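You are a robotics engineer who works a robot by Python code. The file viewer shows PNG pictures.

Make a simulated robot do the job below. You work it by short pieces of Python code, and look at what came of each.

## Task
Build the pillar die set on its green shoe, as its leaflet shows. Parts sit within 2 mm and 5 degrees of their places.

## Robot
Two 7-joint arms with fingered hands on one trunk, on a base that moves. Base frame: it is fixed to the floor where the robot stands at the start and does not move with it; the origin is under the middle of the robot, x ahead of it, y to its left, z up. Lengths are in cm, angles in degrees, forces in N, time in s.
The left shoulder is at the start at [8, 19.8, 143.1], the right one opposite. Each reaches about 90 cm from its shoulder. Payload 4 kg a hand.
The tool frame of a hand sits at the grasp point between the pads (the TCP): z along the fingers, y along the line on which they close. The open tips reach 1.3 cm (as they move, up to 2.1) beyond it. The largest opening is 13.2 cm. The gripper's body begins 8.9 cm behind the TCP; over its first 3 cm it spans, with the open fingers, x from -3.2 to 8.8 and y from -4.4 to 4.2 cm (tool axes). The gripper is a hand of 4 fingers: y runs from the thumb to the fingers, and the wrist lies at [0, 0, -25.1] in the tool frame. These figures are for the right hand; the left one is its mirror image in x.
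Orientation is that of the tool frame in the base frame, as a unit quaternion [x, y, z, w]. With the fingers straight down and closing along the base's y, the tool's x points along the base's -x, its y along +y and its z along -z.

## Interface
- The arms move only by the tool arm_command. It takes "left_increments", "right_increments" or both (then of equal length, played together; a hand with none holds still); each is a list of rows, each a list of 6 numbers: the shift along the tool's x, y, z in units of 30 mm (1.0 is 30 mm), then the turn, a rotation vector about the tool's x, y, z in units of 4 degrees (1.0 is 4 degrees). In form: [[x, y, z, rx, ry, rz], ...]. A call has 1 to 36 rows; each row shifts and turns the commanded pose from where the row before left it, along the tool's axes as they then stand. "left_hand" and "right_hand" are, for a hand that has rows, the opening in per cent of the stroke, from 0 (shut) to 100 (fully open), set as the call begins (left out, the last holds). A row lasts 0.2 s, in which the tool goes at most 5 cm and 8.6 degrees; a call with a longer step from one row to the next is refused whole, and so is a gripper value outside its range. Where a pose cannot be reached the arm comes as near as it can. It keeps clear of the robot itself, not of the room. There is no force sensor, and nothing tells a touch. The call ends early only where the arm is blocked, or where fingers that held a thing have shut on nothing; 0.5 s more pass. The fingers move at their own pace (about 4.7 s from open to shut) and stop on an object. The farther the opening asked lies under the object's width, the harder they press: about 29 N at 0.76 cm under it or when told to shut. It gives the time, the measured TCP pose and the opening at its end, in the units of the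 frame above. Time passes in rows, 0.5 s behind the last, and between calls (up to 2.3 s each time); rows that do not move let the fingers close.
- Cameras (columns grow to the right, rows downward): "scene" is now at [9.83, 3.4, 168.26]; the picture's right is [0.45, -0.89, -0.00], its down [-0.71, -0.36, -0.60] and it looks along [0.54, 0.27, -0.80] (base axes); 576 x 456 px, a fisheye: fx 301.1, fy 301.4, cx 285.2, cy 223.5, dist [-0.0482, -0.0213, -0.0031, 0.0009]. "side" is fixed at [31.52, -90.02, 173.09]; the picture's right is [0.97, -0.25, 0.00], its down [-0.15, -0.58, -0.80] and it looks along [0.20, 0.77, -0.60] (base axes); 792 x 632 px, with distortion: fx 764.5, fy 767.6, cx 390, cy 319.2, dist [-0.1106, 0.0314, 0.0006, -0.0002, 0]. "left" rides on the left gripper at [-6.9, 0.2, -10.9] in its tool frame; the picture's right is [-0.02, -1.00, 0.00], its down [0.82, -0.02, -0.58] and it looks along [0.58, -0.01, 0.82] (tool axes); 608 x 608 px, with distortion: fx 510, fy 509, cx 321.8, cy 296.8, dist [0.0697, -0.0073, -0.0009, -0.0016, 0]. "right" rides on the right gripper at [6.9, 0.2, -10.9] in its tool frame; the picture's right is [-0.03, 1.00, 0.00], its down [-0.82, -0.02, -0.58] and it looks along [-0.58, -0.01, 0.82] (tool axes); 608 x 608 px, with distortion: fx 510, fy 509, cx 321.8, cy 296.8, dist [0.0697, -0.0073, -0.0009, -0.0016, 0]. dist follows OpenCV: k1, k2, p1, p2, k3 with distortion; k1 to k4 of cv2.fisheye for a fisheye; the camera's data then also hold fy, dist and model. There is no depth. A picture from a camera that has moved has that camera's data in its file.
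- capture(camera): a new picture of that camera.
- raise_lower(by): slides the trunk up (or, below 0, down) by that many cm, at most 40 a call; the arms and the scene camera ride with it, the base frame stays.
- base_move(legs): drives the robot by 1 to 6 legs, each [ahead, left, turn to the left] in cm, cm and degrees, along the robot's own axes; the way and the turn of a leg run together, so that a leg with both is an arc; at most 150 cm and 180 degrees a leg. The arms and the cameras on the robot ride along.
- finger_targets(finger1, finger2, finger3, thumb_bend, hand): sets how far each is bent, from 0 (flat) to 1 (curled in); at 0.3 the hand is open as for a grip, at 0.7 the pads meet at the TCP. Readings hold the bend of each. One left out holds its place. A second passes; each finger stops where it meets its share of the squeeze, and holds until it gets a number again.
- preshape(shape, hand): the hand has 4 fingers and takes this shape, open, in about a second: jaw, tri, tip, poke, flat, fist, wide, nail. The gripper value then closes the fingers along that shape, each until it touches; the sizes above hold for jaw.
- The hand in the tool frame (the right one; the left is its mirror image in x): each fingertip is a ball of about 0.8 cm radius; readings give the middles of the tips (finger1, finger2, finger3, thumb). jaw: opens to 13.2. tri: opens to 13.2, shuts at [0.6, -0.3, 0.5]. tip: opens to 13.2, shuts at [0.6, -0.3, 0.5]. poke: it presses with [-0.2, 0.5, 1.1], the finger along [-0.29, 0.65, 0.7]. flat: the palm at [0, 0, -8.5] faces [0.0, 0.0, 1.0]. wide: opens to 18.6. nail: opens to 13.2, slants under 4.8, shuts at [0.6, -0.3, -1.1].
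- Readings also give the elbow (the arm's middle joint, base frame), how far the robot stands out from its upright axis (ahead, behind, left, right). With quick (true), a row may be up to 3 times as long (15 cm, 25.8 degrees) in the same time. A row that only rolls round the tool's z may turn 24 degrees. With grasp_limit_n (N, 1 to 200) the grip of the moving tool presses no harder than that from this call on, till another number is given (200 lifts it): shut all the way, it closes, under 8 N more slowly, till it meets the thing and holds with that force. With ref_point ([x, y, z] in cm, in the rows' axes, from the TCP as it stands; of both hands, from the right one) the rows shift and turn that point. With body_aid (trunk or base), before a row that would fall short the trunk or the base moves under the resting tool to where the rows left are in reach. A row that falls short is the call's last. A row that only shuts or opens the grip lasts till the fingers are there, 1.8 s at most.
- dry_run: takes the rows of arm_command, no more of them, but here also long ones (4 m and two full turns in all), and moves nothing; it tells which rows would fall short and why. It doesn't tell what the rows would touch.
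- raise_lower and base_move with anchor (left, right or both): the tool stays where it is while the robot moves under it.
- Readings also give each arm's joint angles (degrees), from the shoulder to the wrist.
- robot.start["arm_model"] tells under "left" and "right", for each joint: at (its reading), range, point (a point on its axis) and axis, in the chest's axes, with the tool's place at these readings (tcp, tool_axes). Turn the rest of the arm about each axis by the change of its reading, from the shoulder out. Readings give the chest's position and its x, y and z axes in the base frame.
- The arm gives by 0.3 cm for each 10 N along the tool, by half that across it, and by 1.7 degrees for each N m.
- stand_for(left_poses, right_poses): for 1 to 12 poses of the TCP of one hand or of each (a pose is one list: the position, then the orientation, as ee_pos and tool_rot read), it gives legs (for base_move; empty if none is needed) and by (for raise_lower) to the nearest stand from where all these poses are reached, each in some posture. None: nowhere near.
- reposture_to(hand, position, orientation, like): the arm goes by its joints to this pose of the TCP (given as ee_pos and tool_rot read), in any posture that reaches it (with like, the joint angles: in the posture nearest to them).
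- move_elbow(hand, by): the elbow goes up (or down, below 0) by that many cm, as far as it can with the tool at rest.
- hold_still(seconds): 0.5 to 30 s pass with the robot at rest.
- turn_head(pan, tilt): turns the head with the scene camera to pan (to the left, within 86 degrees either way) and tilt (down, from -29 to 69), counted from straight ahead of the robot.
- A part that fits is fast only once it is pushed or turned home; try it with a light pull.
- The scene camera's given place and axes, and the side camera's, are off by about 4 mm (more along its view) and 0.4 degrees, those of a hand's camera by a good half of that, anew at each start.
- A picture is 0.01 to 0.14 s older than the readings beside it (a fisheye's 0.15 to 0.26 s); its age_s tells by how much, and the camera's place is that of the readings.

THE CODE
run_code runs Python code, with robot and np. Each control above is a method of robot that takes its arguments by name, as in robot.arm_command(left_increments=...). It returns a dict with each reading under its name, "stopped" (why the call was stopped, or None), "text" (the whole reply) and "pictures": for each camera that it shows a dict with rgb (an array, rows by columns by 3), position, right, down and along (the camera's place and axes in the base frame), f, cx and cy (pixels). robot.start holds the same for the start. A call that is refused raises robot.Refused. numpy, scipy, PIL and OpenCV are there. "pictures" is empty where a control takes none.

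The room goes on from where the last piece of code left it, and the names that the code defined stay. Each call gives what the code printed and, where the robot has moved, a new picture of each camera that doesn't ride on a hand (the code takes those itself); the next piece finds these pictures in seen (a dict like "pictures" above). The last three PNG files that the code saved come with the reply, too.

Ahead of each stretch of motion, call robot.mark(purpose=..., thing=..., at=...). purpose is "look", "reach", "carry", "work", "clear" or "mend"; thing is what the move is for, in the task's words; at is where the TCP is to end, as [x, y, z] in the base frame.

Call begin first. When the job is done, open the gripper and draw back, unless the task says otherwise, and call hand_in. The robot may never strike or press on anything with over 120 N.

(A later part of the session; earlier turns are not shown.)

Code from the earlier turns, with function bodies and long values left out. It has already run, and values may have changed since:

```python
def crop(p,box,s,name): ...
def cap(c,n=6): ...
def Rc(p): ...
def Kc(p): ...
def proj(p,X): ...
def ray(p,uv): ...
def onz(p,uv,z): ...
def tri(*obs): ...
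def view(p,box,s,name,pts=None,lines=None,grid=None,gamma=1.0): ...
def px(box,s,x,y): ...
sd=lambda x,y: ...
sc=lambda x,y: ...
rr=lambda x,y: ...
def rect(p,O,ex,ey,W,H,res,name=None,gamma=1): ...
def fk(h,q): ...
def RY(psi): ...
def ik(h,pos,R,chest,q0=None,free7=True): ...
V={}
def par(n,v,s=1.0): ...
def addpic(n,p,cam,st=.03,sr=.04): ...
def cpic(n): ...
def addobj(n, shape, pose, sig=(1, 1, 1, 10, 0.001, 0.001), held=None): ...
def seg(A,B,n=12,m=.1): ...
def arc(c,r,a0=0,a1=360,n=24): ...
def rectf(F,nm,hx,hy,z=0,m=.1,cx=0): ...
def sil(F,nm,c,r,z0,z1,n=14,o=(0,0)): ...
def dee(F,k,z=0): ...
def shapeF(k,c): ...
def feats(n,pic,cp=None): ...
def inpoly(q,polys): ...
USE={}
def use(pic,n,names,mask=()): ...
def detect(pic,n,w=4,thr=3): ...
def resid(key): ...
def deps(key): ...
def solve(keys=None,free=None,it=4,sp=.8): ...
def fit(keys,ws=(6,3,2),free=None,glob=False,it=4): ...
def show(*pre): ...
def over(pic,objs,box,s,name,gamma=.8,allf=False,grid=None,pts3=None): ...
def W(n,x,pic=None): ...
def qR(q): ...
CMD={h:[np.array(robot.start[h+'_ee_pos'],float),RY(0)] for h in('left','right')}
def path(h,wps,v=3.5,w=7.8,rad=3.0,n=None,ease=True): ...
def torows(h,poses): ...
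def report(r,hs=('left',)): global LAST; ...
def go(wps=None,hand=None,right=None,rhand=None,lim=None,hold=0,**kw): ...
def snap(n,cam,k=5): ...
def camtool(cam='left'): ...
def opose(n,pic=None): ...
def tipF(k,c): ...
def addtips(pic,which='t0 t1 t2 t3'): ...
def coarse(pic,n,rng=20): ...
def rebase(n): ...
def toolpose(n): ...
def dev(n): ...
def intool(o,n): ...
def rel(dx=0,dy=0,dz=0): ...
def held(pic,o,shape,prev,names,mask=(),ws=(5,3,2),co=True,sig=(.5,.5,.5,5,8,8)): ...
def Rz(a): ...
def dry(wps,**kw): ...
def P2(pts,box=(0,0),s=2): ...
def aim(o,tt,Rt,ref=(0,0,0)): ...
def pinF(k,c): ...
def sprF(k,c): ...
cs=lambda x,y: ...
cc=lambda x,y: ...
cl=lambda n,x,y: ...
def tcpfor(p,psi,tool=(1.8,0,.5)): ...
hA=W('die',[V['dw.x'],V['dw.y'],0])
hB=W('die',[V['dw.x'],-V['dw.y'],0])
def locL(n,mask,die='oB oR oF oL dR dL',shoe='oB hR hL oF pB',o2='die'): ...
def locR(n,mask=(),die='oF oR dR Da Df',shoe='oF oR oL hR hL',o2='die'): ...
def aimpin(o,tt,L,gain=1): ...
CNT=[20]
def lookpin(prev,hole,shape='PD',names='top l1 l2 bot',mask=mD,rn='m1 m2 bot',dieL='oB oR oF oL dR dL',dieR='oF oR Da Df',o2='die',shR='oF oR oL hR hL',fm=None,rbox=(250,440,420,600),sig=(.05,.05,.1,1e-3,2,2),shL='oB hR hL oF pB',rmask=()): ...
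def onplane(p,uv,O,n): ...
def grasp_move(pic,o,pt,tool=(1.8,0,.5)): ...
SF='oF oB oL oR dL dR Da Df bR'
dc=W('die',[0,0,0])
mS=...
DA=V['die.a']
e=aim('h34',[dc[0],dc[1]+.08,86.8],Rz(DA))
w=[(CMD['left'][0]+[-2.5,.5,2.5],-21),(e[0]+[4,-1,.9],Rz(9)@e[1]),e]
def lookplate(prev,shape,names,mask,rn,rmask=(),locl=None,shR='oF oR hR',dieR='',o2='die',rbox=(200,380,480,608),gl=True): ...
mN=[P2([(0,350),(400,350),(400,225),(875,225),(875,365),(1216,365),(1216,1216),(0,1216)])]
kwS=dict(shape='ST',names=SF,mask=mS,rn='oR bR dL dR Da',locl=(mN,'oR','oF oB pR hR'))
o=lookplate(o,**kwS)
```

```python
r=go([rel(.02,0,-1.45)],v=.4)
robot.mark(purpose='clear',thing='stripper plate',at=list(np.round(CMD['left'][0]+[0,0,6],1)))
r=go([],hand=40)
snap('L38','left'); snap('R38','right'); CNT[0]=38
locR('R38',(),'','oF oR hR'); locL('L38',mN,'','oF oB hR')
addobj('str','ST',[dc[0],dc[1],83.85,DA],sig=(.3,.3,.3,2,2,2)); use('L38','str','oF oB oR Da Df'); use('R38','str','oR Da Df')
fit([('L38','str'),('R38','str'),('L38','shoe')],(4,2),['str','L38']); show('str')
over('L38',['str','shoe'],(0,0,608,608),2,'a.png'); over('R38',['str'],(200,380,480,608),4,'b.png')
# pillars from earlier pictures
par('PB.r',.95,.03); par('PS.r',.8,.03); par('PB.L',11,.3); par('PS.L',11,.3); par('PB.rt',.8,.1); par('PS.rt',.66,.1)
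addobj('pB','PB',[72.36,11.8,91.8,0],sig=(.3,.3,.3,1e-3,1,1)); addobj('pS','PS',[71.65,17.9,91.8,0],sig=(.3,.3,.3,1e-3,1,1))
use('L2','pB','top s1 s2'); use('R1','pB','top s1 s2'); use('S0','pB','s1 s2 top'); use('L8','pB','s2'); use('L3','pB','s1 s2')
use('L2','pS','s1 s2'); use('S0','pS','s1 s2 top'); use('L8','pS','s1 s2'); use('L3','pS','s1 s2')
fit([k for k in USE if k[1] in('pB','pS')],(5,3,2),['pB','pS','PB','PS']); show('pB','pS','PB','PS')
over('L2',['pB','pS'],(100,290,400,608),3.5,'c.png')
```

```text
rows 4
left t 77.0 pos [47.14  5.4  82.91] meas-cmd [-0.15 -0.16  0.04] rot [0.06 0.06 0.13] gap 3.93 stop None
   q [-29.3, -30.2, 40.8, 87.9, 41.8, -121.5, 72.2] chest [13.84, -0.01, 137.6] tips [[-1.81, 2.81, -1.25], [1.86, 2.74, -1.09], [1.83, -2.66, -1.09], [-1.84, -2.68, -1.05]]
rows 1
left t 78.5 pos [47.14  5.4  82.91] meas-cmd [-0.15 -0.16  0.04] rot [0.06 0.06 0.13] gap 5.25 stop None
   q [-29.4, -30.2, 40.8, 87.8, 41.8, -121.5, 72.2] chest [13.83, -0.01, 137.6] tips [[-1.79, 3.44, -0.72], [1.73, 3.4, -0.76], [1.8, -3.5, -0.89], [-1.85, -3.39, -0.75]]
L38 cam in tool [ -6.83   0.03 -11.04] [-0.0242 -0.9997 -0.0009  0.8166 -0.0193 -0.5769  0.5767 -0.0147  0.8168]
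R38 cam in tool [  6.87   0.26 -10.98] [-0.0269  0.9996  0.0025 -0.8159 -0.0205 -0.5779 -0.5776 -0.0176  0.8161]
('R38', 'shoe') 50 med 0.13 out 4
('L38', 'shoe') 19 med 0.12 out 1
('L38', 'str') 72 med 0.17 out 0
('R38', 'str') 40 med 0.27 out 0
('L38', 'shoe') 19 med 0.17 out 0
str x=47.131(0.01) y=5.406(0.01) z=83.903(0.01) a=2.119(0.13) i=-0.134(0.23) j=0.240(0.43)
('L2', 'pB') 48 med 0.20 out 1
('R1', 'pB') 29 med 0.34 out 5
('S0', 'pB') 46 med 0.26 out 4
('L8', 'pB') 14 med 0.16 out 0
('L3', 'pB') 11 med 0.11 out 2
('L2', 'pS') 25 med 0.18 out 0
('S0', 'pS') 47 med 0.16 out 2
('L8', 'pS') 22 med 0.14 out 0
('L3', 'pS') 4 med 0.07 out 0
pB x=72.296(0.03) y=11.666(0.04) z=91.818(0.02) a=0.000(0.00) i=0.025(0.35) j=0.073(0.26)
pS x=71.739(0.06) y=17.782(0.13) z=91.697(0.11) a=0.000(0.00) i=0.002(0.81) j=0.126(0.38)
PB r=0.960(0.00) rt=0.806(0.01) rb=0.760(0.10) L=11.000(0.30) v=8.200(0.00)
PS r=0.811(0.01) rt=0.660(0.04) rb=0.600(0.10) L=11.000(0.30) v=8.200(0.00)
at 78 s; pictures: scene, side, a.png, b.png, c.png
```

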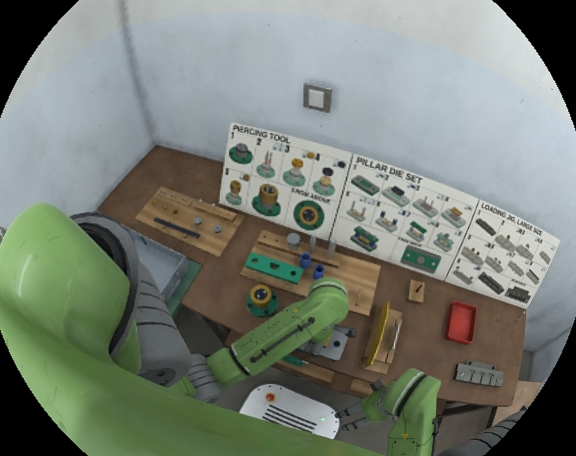

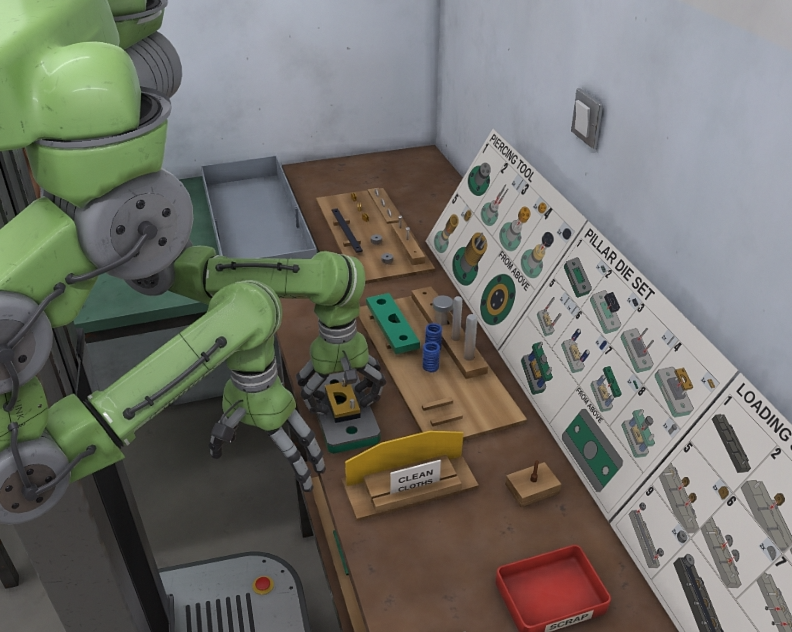

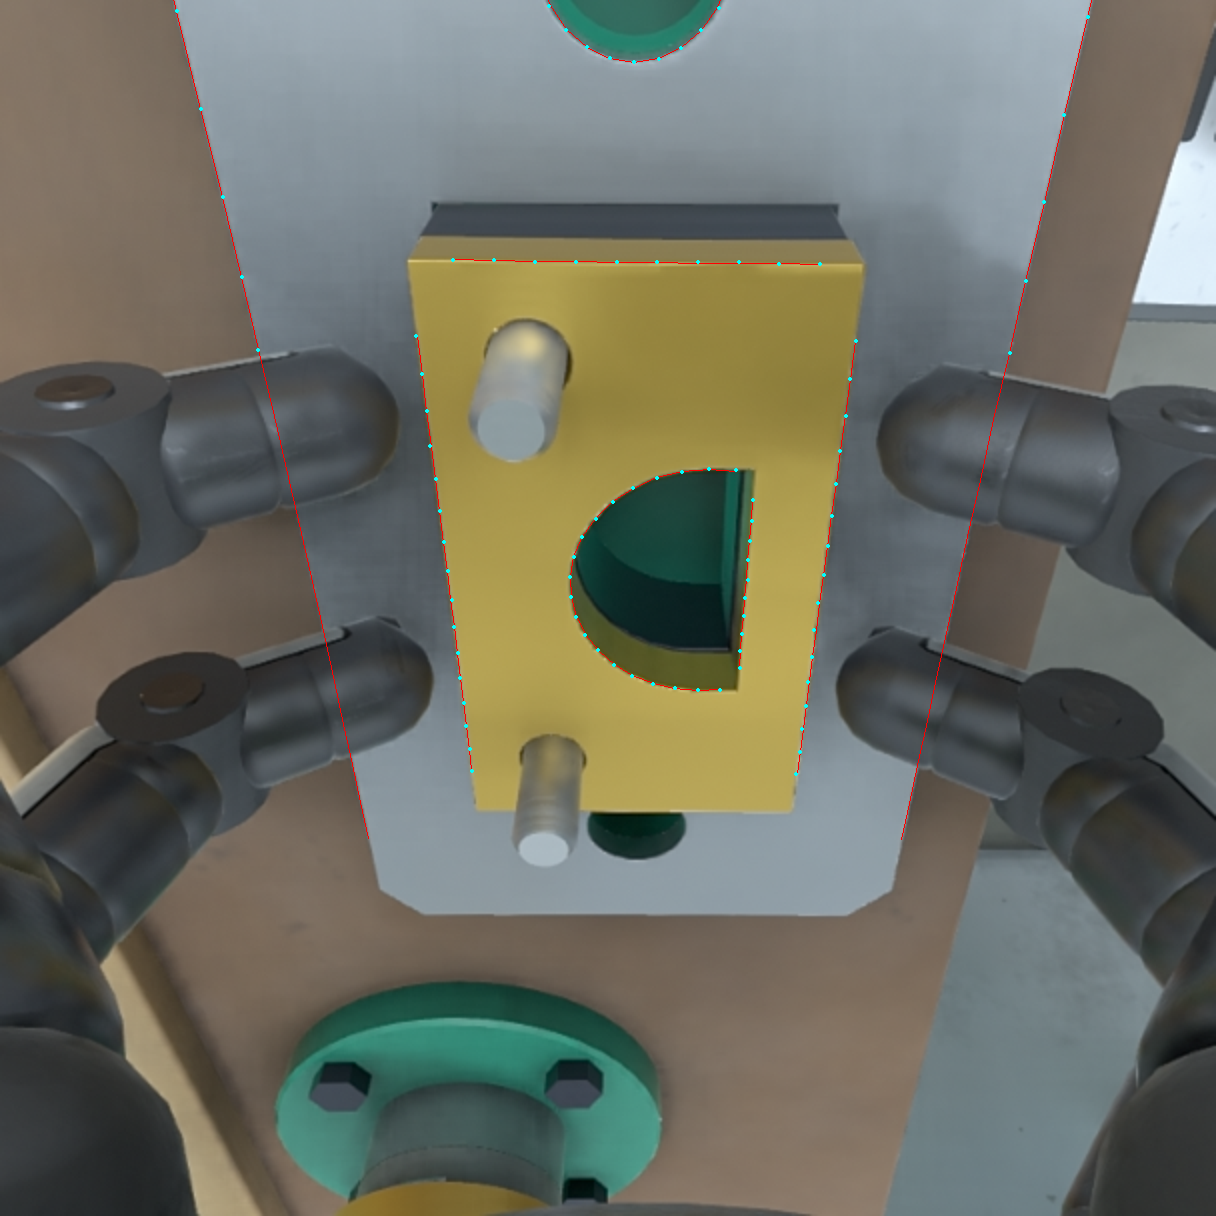

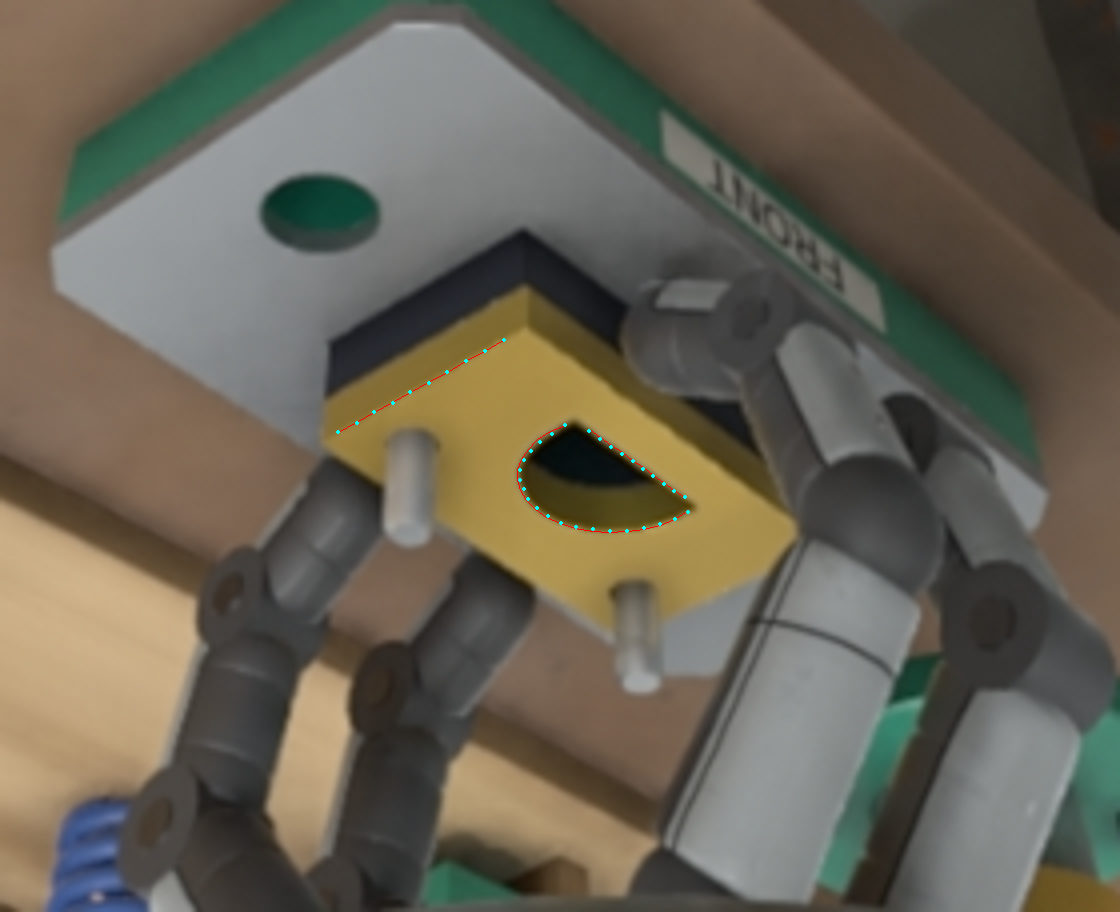

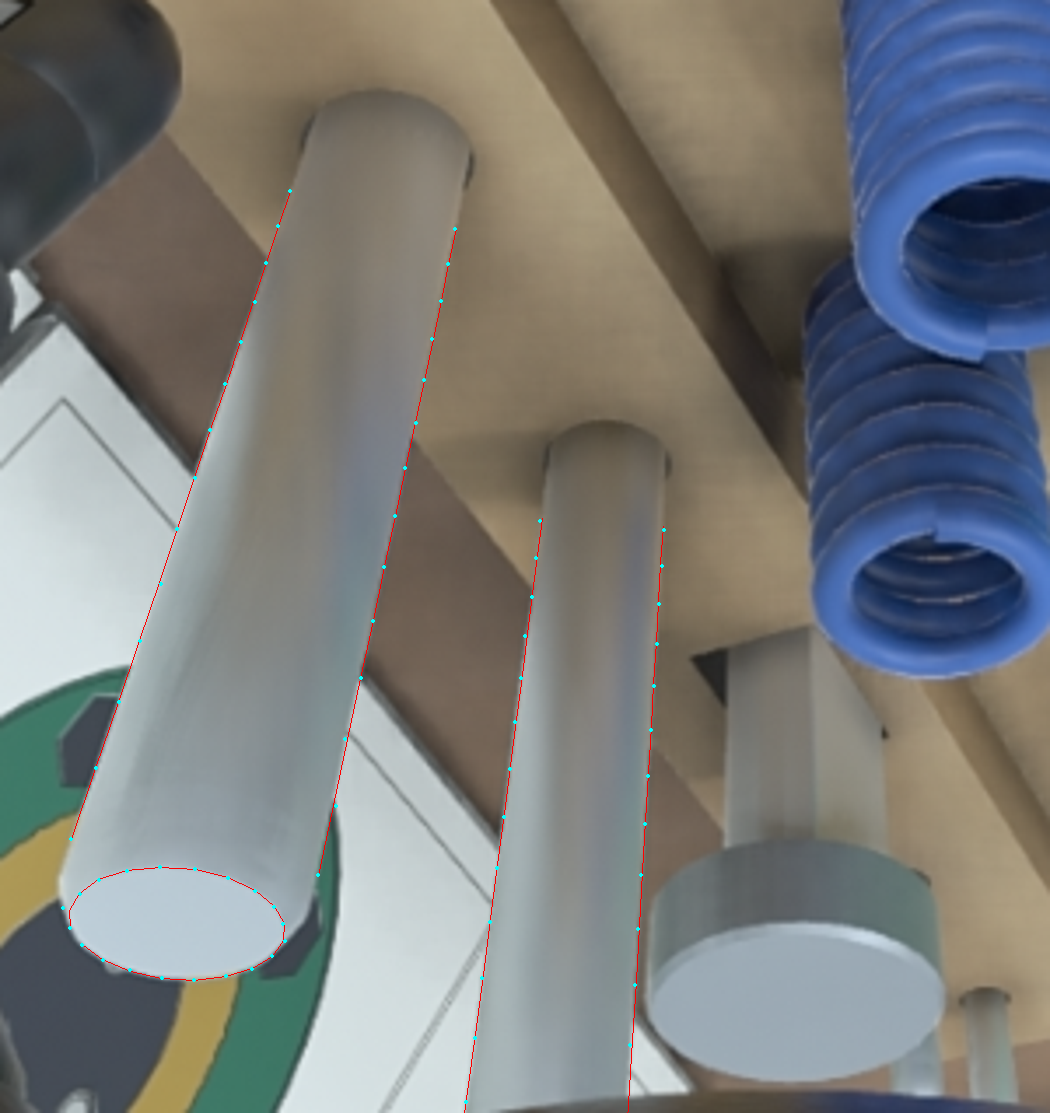

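```python
r=go([rel(0,0,6)],v=2.5)
g=tcpfor(W('pB',[0,0,-1.3]),-18)
robot.mark(purpose='reach',thing='thick pillar',at=list(np.round(g,1)))
r=robot.preshape(shape='tip',hand='left'); report(r)
w=[((60,8,94.5),-52),(g+[-2,-.4,3.6],-22),(g+[.1,.15,2.8],-18)]
if dry(w,v=2.2):
    r=go(w,v=2.2,hand=22)
    snap('L39','left'); over('L39',['pB','pS','tp0','shoe'],(0,0,608,608),2,'a.png')
```

```text
rows 3
left t 79.6 pos [47.31  5.46 88.91] meas-cmd [ 0.02 -0.1   0.04] rot [-0.1  -0.1   0.13] gap 5.25 stop None
   q [-29.2, -35.2, 51.9, 89.9, 50.2, -134.8, 80.5] chest [13.82, -0.02, 137.6] tips [[-1.79, 3.44, -0.72], [1.73, 3.4, -0.76], [1.8, -3.5, -0.89], [-1.85, -3.39, -0.75]]
left t 80.5 pos [47.33  5.46 88.88] meas-cmd [ 0.04 -0.1   0.01] rot [-0.02 -0.02  0.05] gap 12.53 stop None
   q [-29.2, -35.1, 51.9, 89.7, 50.2, -134.8, 80.5] chest [13.83, -0.01, 137.6] tips [[-1.8, 7.12, 0.61], [1.73, 7.31, 0.46], [1.83, -7.3, 0.51], [-1.77, -7.32, 0.59]]
rows 15
left t 84.0 pos [74.08 11.18 93.89] meas-cmd [-0.03 -0.08  0.07] rot [ 0.11 -0.02  0.28] gap 2.91 stop None
   q [-9.3, 19.3, 42.5, 38.5, 43.6, -124.7, 125.2] chest [14.06, -0.03, 137.82] tips [[-1.83, 2.18, 0.52], [1.8, 2.2, 0.48], [1.75, -2.23, 0.52], [-1.77, -2.21, 0.46]]
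L39 cam in tool [ -6.82   0.13 -10.79] [-0.0229 -0.9997 -0.      0.8152 -0.0186 -0.5789  0.5788 -0.0132  0.8154]
at 84 s; pictures: scene, side, a.png
```

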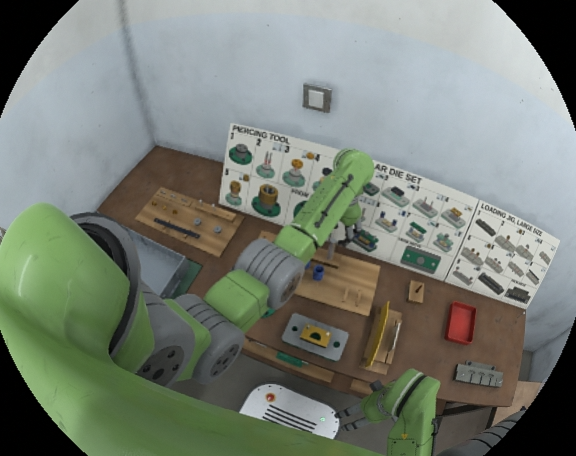

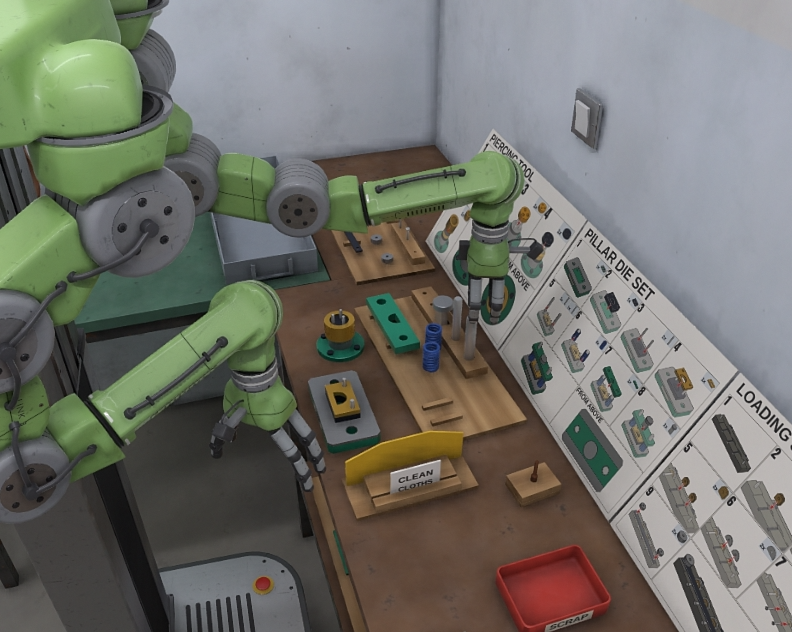

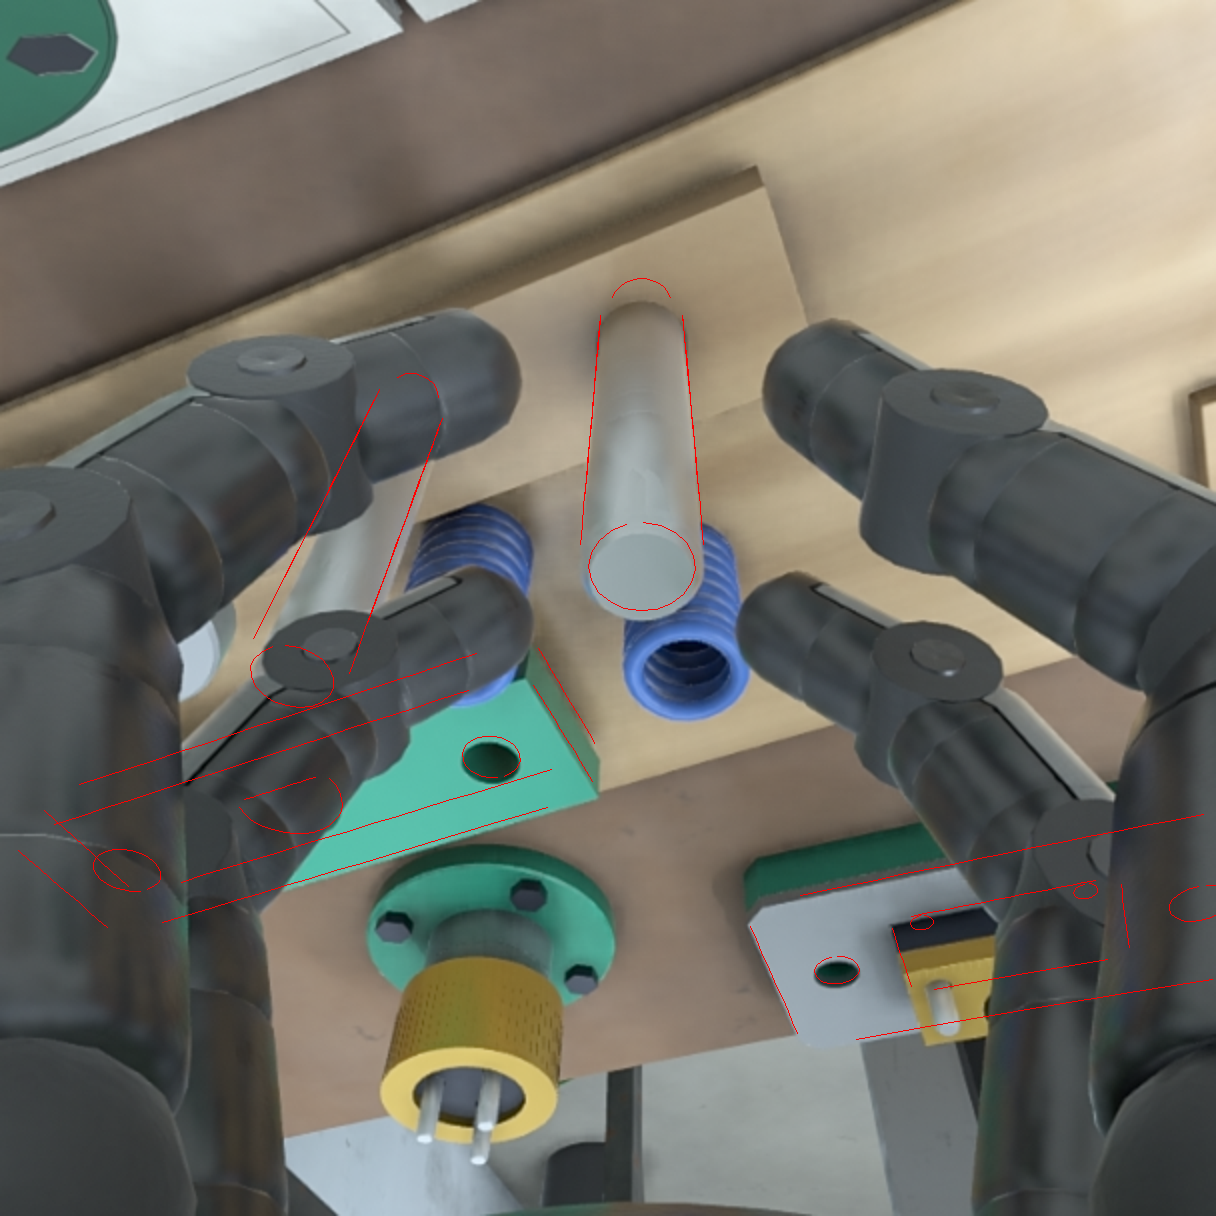

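```python
mO=[P2([(0,400),(540,300),(540,690),(420,760),(290,900),(0,900)]),P2([(730,300),(1216,400),(1216,1216),(980,1216),(940,850),(730,650)])]
use('L39','pB','top s1 s2'); use('L39','tp0','hL oB oL',mO); use('L39','shoe','hL oL',mO)
fit([('L39',k) for k in('pB','tp0','shoe')],(6,3,2),['L39'])
fit([k for k in USE if k[1]=='pB']+[('L39','tp0'),('L39','shoe')],(2,),['L39','pB','PB.r','PB.rt']); show('pB','PB'); dev('L39')
r=go([grasp_move('L39','pB',[0,0,-1.3])],v=1.0)
snap('L40','left'); use('L40','pB','top s1 s2'); use('L40','tp0','hL oB oL',mO); use('L40','shoe','hL oL',mO)
fit([('L40',k) for k in('pB','tp0','shoe')],(7,3,2),['L40']); dev('L40'); ti,Ri=intool('pB','L40'); e=ti+Ri@[0,0,-1.3]; print(e)
over('L40',['pB','tp0','shoe'],(0,0,608,608),2,'a.png')
```

```text
('L39', 'pB') 47 med 0.18 out 3
('L39', 'tp0') 44 med 0.19 out 1
('L39', 'shoe') 34 med 0.14 out 0
('L2', 'pB') 48 med 0.19 out 1
('R1', 'pB') 29 med 0.24 out 4
('S0', 'pB') 46 med 0.27 out 4
('L8', 'pB') 14 med 0.21 out 0
('L3', 'pB') 11 med 0.13 out 2
('L39', 'pB') 47 med 0.16 out 3
('L39', 'tp0') 43 med 0.14 out 0
('L39', 'shoe') 34 med 0.13 out 0
pB x=72.283(0.01) y=11.650(0.02) z=91.828(0.01) a=0.000(0.00) i=-0.004(0.10) j=0.097(0.09)
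PB r=0.957(0.00) rt=0.804(0.01) rb=0.760(0.10) L=11.000(0.30) v=8.200(0.00)
L39 true-cmd [-0.02 -0.12 -0.13] [0.21 0.01 0.18]
rows 3
left t 85.8 pos [73.81 11.06 91.21] meas-cmd [-0.21 -0.16  0.06] rot [ 0.11 -0.02  0.17] gap 2.91 stop None
   q [-9.5, 19.9, 38.1, 39.6, 41.2, -120.7, 123.0] chest [14.03, -0.13, 137.44] tips [[-1.83, 2.18, 0.52], [1.8, 2.2, 0.48], [1.75, -2.23, 0.52], [-1.77, -2.21, 0.46]]
L40 cam in tool [ -6.91   0.05 -10.8 ] [-0.0238 -0.9997  0.0003  0.8161 -0.0196 -0.5776  0.5775 -0.0135  0.8163]
('L40', 'pB') 48 med 0.19 out 5
('L40', 'tp0') 44 med 0.14 out 0
('L40', 'shoe') 34 med 0.10 out 0
L40 true-cmd [-0.11 -0.25 -0.13] [0.22 0.01 0.08]
[1.76 0.14 0.5 ]
at 86 s; pictures: scene, side, a.png
```

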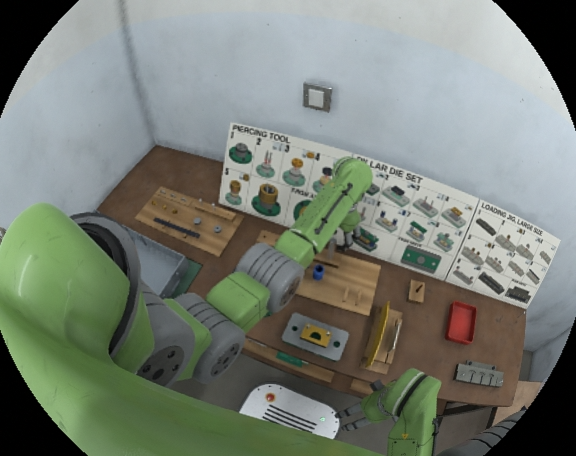

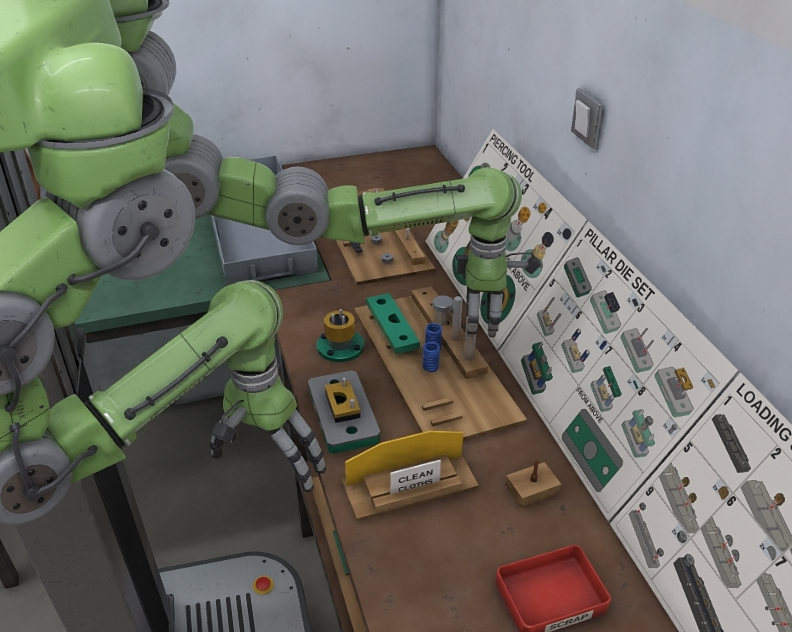

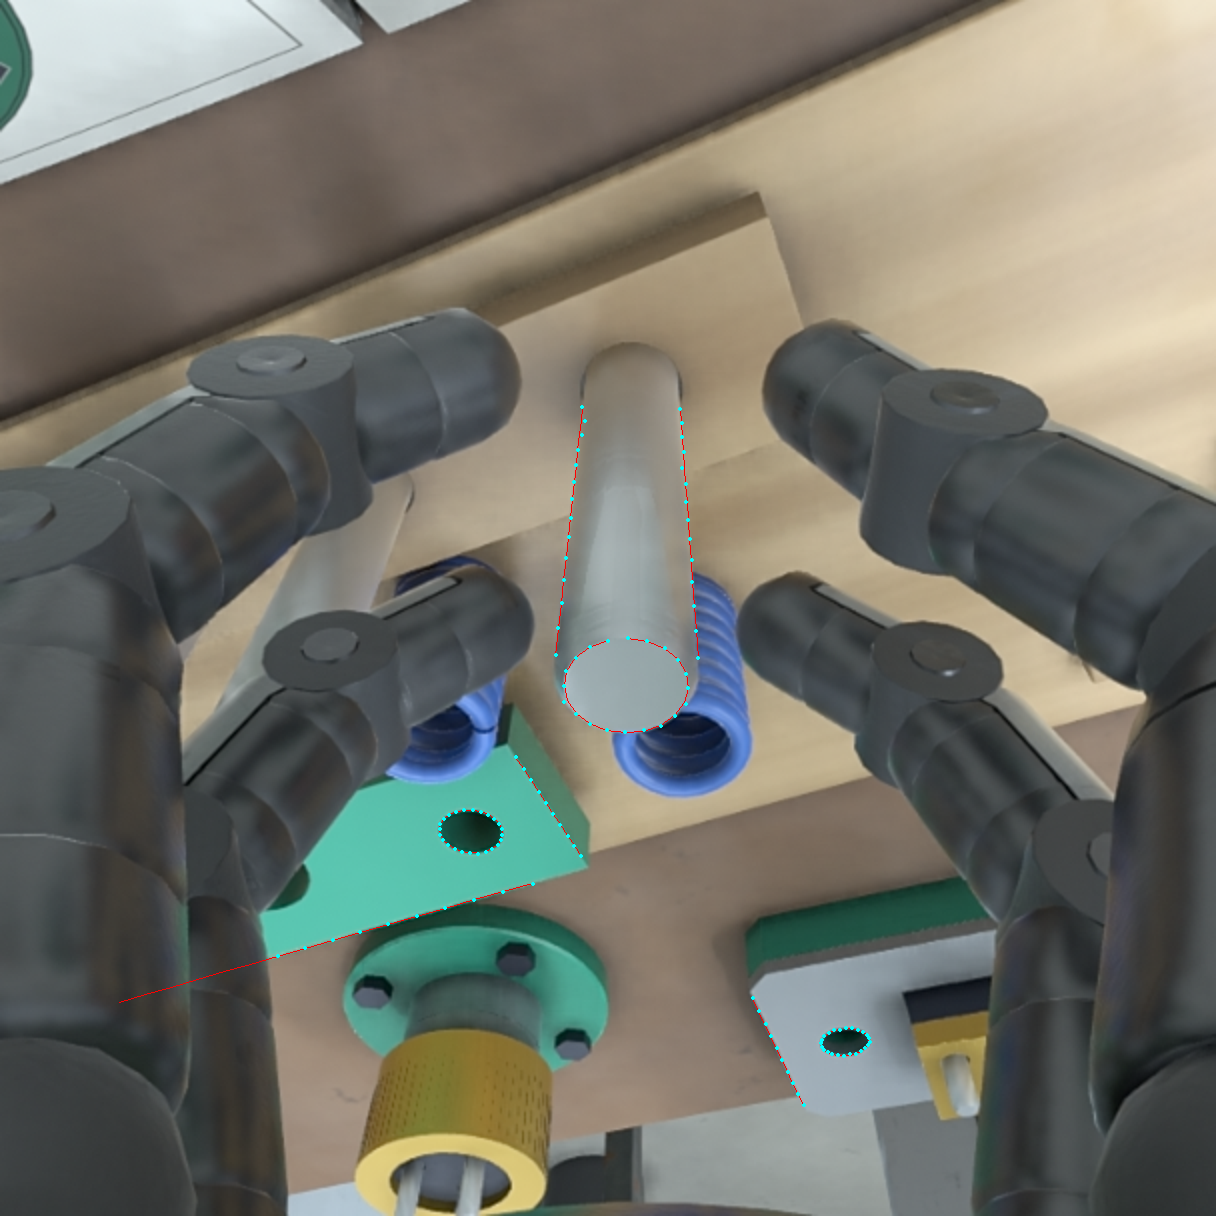

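```python
dlt=CMD['left'][1]@np.array([e[0]-1.8,e[1],0])
r=go([rel(*dlt)],hand=5,lim=14,hold=4)
pR=W('shoe',[0,-V['pil.y'],0]); pL=W('shoe',[0,V['pil.y'],0])
robot.mark(purpose='carry',thing='thick pillar',at=list(np.round(tcpfor(pR+[0,0,7.9],-30),1)))
r=go([rel(0,0,1.1)],v=.4)
snap('L41','left'); mP=[P2([(540,560),(740,560),(740,660),(540,660)]),P2([(500,300),(625,320),(625,450),(500,500)]),P2([(665,320),(800,320),(800,520),(665,450)])]
addobj('tmp','PB',[*(W('pB',[0,0,0])+[0,0,1.05]),0])
held('L41','h41','PB','tmp','top s1 s2',mP,sig=(.2,.2,.2,1e-3,1,1)); over('L41',['h41'],(120,100,520,420),3,'a.png')
```

```text
rows 5
left t 87.3 pos [73.91 11.01 91.16] meas-cmd [-0.19 -0.33  0.01] rot [ 0.11 -0.02  0.17] gap 1.66 stop None
   q [-9.4, 20.0, 38.1, 39.6, 41.2, -120.7, 122.9] chest [14.02, -0.13, 137.44] tips [[-1.78, 0.85, 0.12], [1.8, 1.54, 0.54], [1.8, -1.51, 0.47], [-1.83, -1.23, 0.26]]
rows 3
left t 88.4 pos [73.53 11.19 92.29] meas-cmd [-0.57 -0.15  0.04] rot [0.24 0.08 0.17] gap 1.16 stop None
   q [-9.3, 19.4, 40.1, 39.5, 42.5, -123.0, 124.1] chest [13.72, 0.12, 137.47] tips [[-1.73, 0.3, 0.09], [1.81, 0.62, 0.19], [1.77, -0.62, 0.17], [-1.81, -0.71, 0.25]]
L41 cam in tool [ -6.92   0.29 -10.81] [-0.0238 -0.9997 -0.0034  0.8171 -0.0175 -0.5763  0.5761 -0.0165  0.8172]
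shift L41 h41 [2 0]
('L41', 'h41') 14 med 0.51 out 5
h41 x=72.267(0.08) y=11.624(0.03) z=92.806(0.09) a=0.000(0.00) i=-0.776(0.48) j=0.431(0.93)
in tool [ 1.37 -0.06 -0.64]
at 88 s; pictures: scene, side, a.png
```

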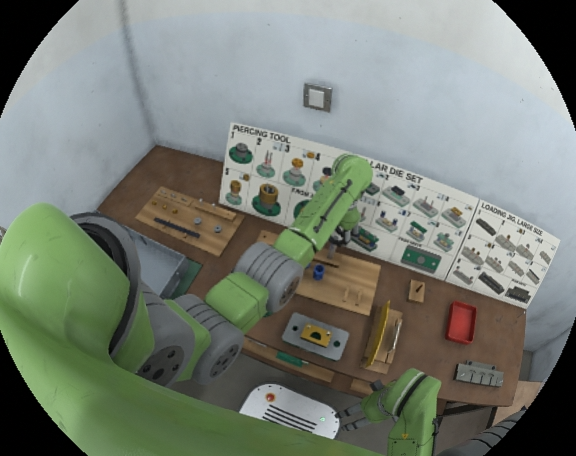

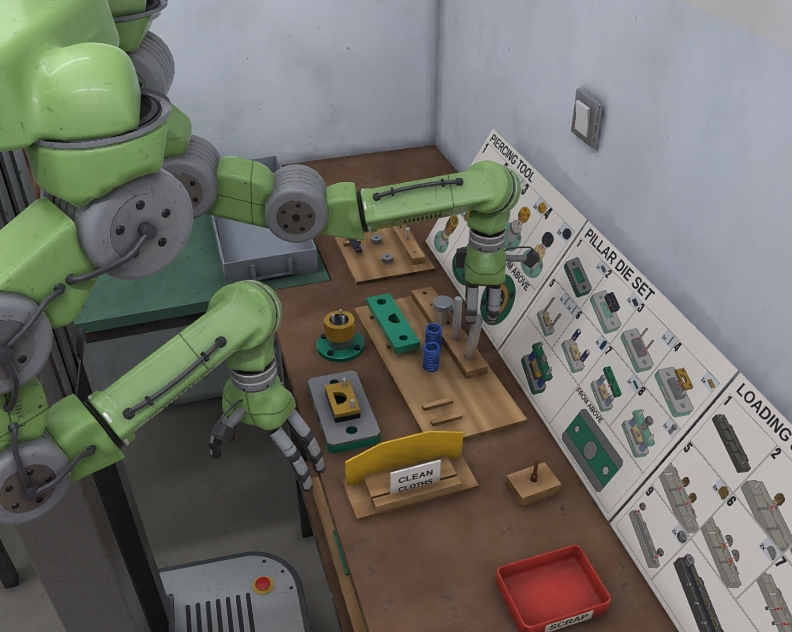

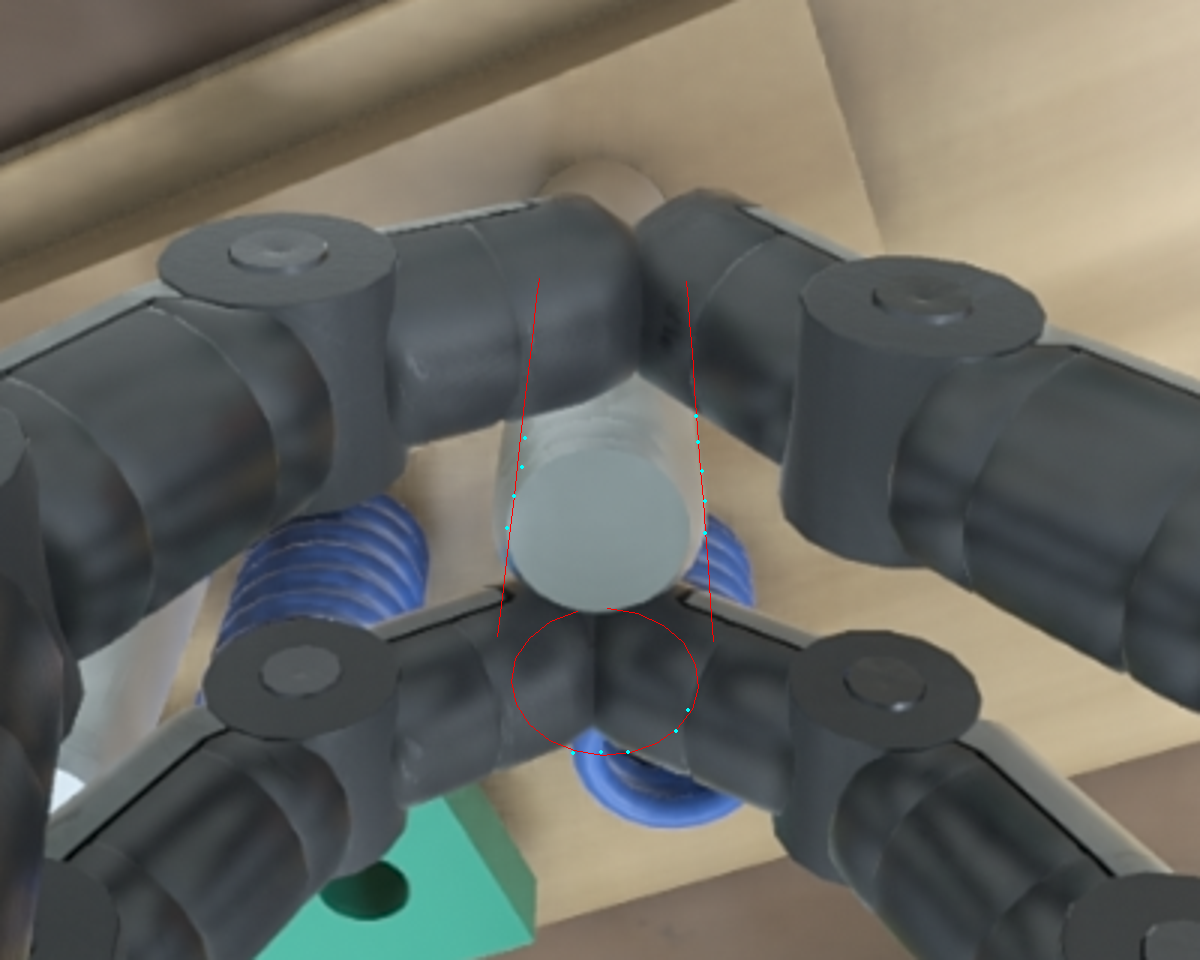

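```python
snap('L42','left'); S42=snap('S42','side',10); C42=snap('C42','scene',8)
view(S42,(420,280,510,385),10,'b.png',gamma=.7,lines=[proj(cpic('S42'),W('pB',[[0,0,0],[0,0,-11]]))])
top=tri((cpic('L42'),px((120,100),3,598,530)),(cpic('S42'),(478,314)))[0]; print(top)
addobj('p42','PB',[73.7,11.2,92.0,0,2.5,8],sig=(.5,.5,.7,1e-3,4,4)); use('L42','p42','top'); use('S42','p42','m1 m2 l1 l2',[[(440,280),(510,280),(510,326),(440,326)],[(440,356),(510,356),(510,390),(440,390)]])
coarse('L42','p42',25); solve([('L42','p42')],['p42.x','p42.y']); fit([('L42','p42'),('S42','p42')],(3,2,2),['p42']); show('p42'); print(intool('p42','L42')[0],W('p42',[0,0,-11]))
over('L42',['p42'],(120,100,520,420),3,'a.png',allf=True); over('S42',['p42'],(420,280,510,385),10,'c.png',allf=True)
```

```text
L42 cam in tool [ -6.92   0.29 -10.81] [-0.0238 -0.9997 -0.0034  0.8171 -0.0175 -0.5763  0.5761 -0.0165  0.8172]
[73.39 11.4  92.28]
shift L42 p42 [ 0 15]
('L42', 'p42') 16 med 0.23 out 4
('S42', 'p42') 44 med 0.23 out 4
p42 x=73.402(0.05) y=11.315(0.02) z=92.179(0.08) a=0.000(0.00) i=4.914(1.90) j=5.031(0.93)
[ 0.19 -0.01 -0.02] [72.44 12.26 81.26]
at 88 s; pictures: b.png, a.png, c.png
```

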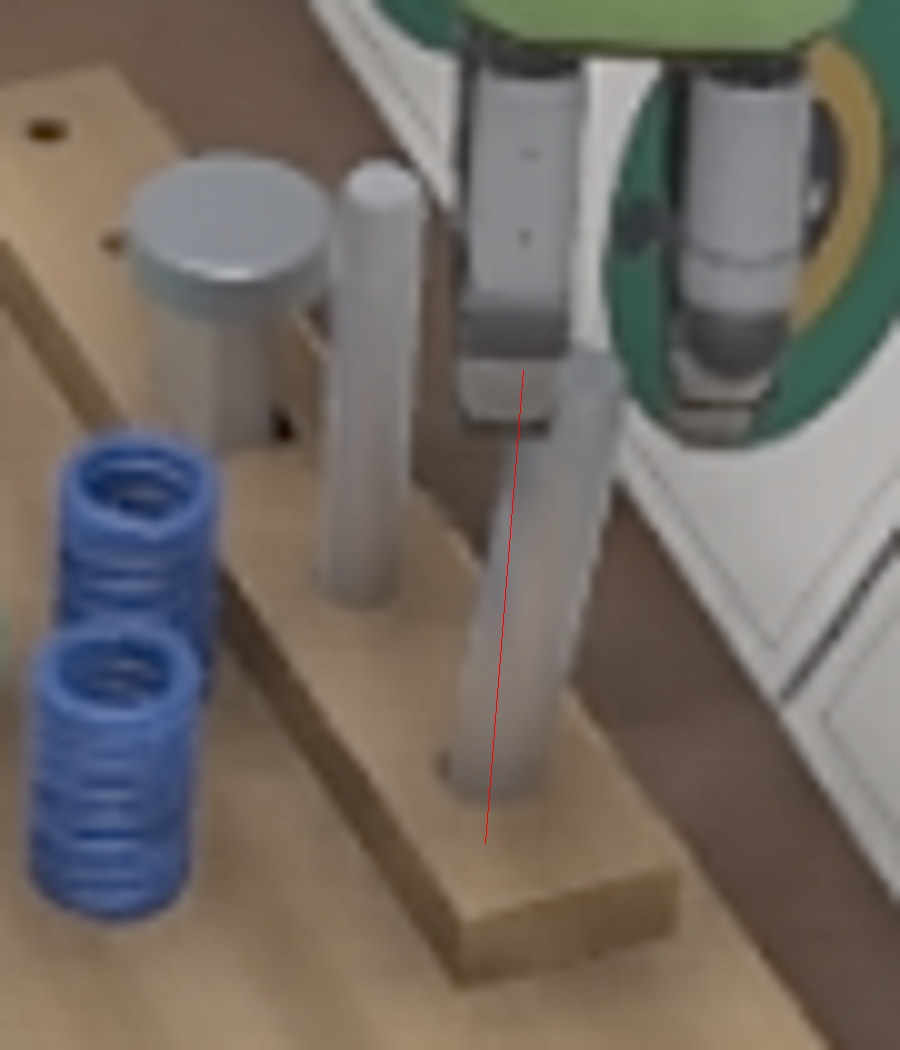

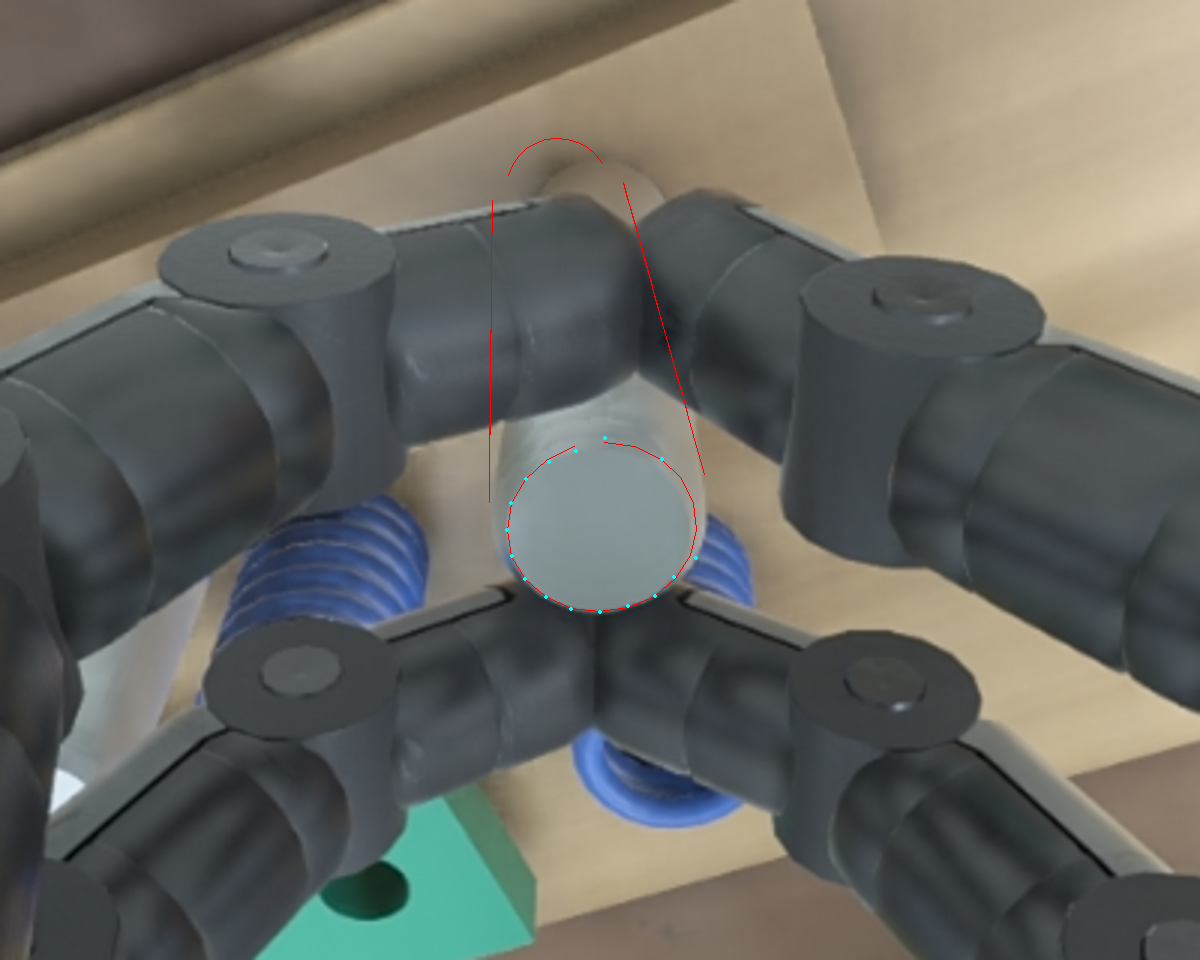

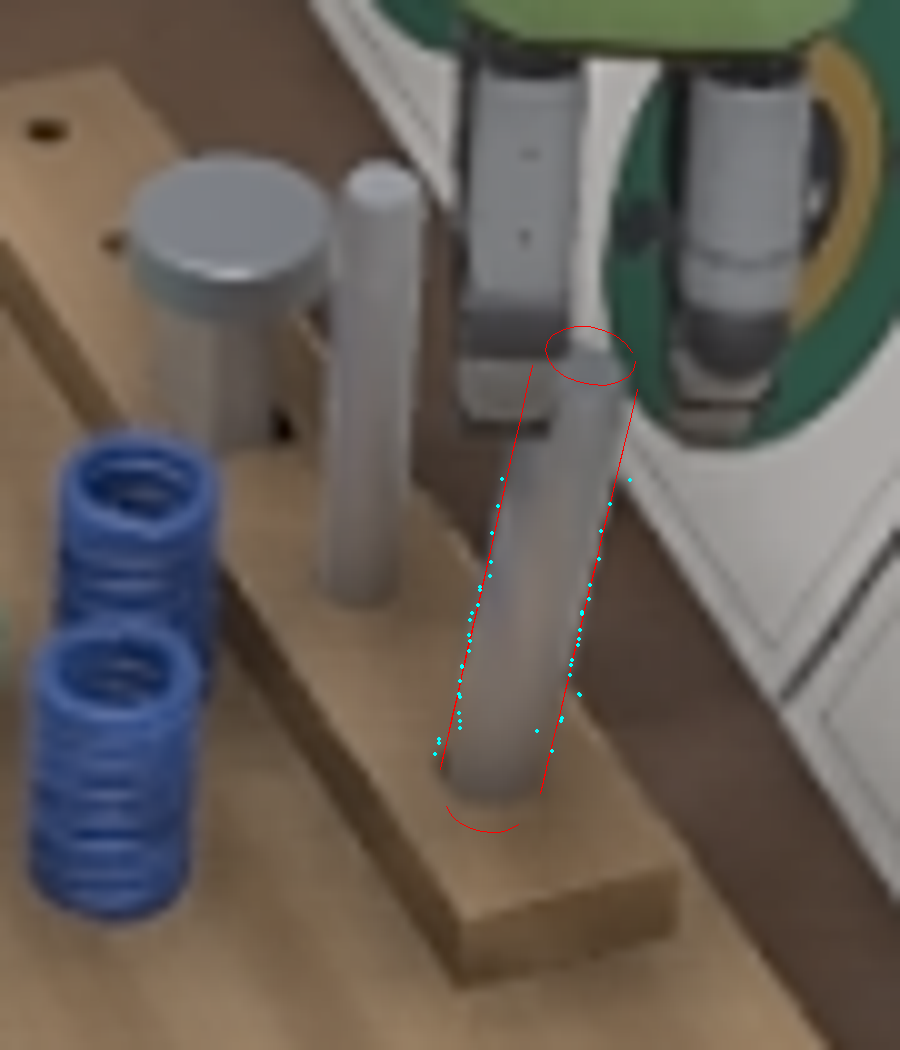

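```python
robot.mark(purpose='mend',thing='thick pillar',at=list(np.round(CMD['left'][0]+[0,0,-2.2],1)))
r=go([],hand=23,hold=1)
snap('L43','left'); S43=snap('S43','side',8)
use('L43','tp0','hL oB oL',mO); use('L43','shoe','hL oL',mO); fit([('L43',k) for k in('tp0','shoe')],(7,3,2),['L43']); dev('L43')
over('L43',['pB','tp0','shoe'],(0,0,608,608),2,'a.png'); over('S43',['pB'],(420,280,510,385),8,'b.png')
```

```text
rows 2
left t 89.3 pos [73.84 11.1  92.27] meas-cmd [-0.26 -0.24  0.02] rot [ 0.11 -0.02  0.17] gap 2.96 stop None
   q [-9.4, 19.5, 40.1, 39.5, 42.5, -122.9, 124.1] chest [13.93, -0.14, 137.42] tips [[-1.8, 2.31, 0.45], [1.77, 2.28, 0.58], [1.81, -2.29, 0.55], [-1.87, -2.33, 0.65]]
L43 cam in tool [ -6.84   0.11 -10.94] [-0.0239 -0.9997 -0.0006  0.817  -0.0192 -0.5763  0.5762 -0.0142  0.8172]
('L43', 'tp0') 45 med 0.15 out 0
('L43', 'shoe') 34 med 0.14 out 0
L43 true-cmd [-0.18 -0.25 -0.02] [ 0.16 -0.07  0.04]
at 90 s; pictures: scene, side, a.png, b.png
```

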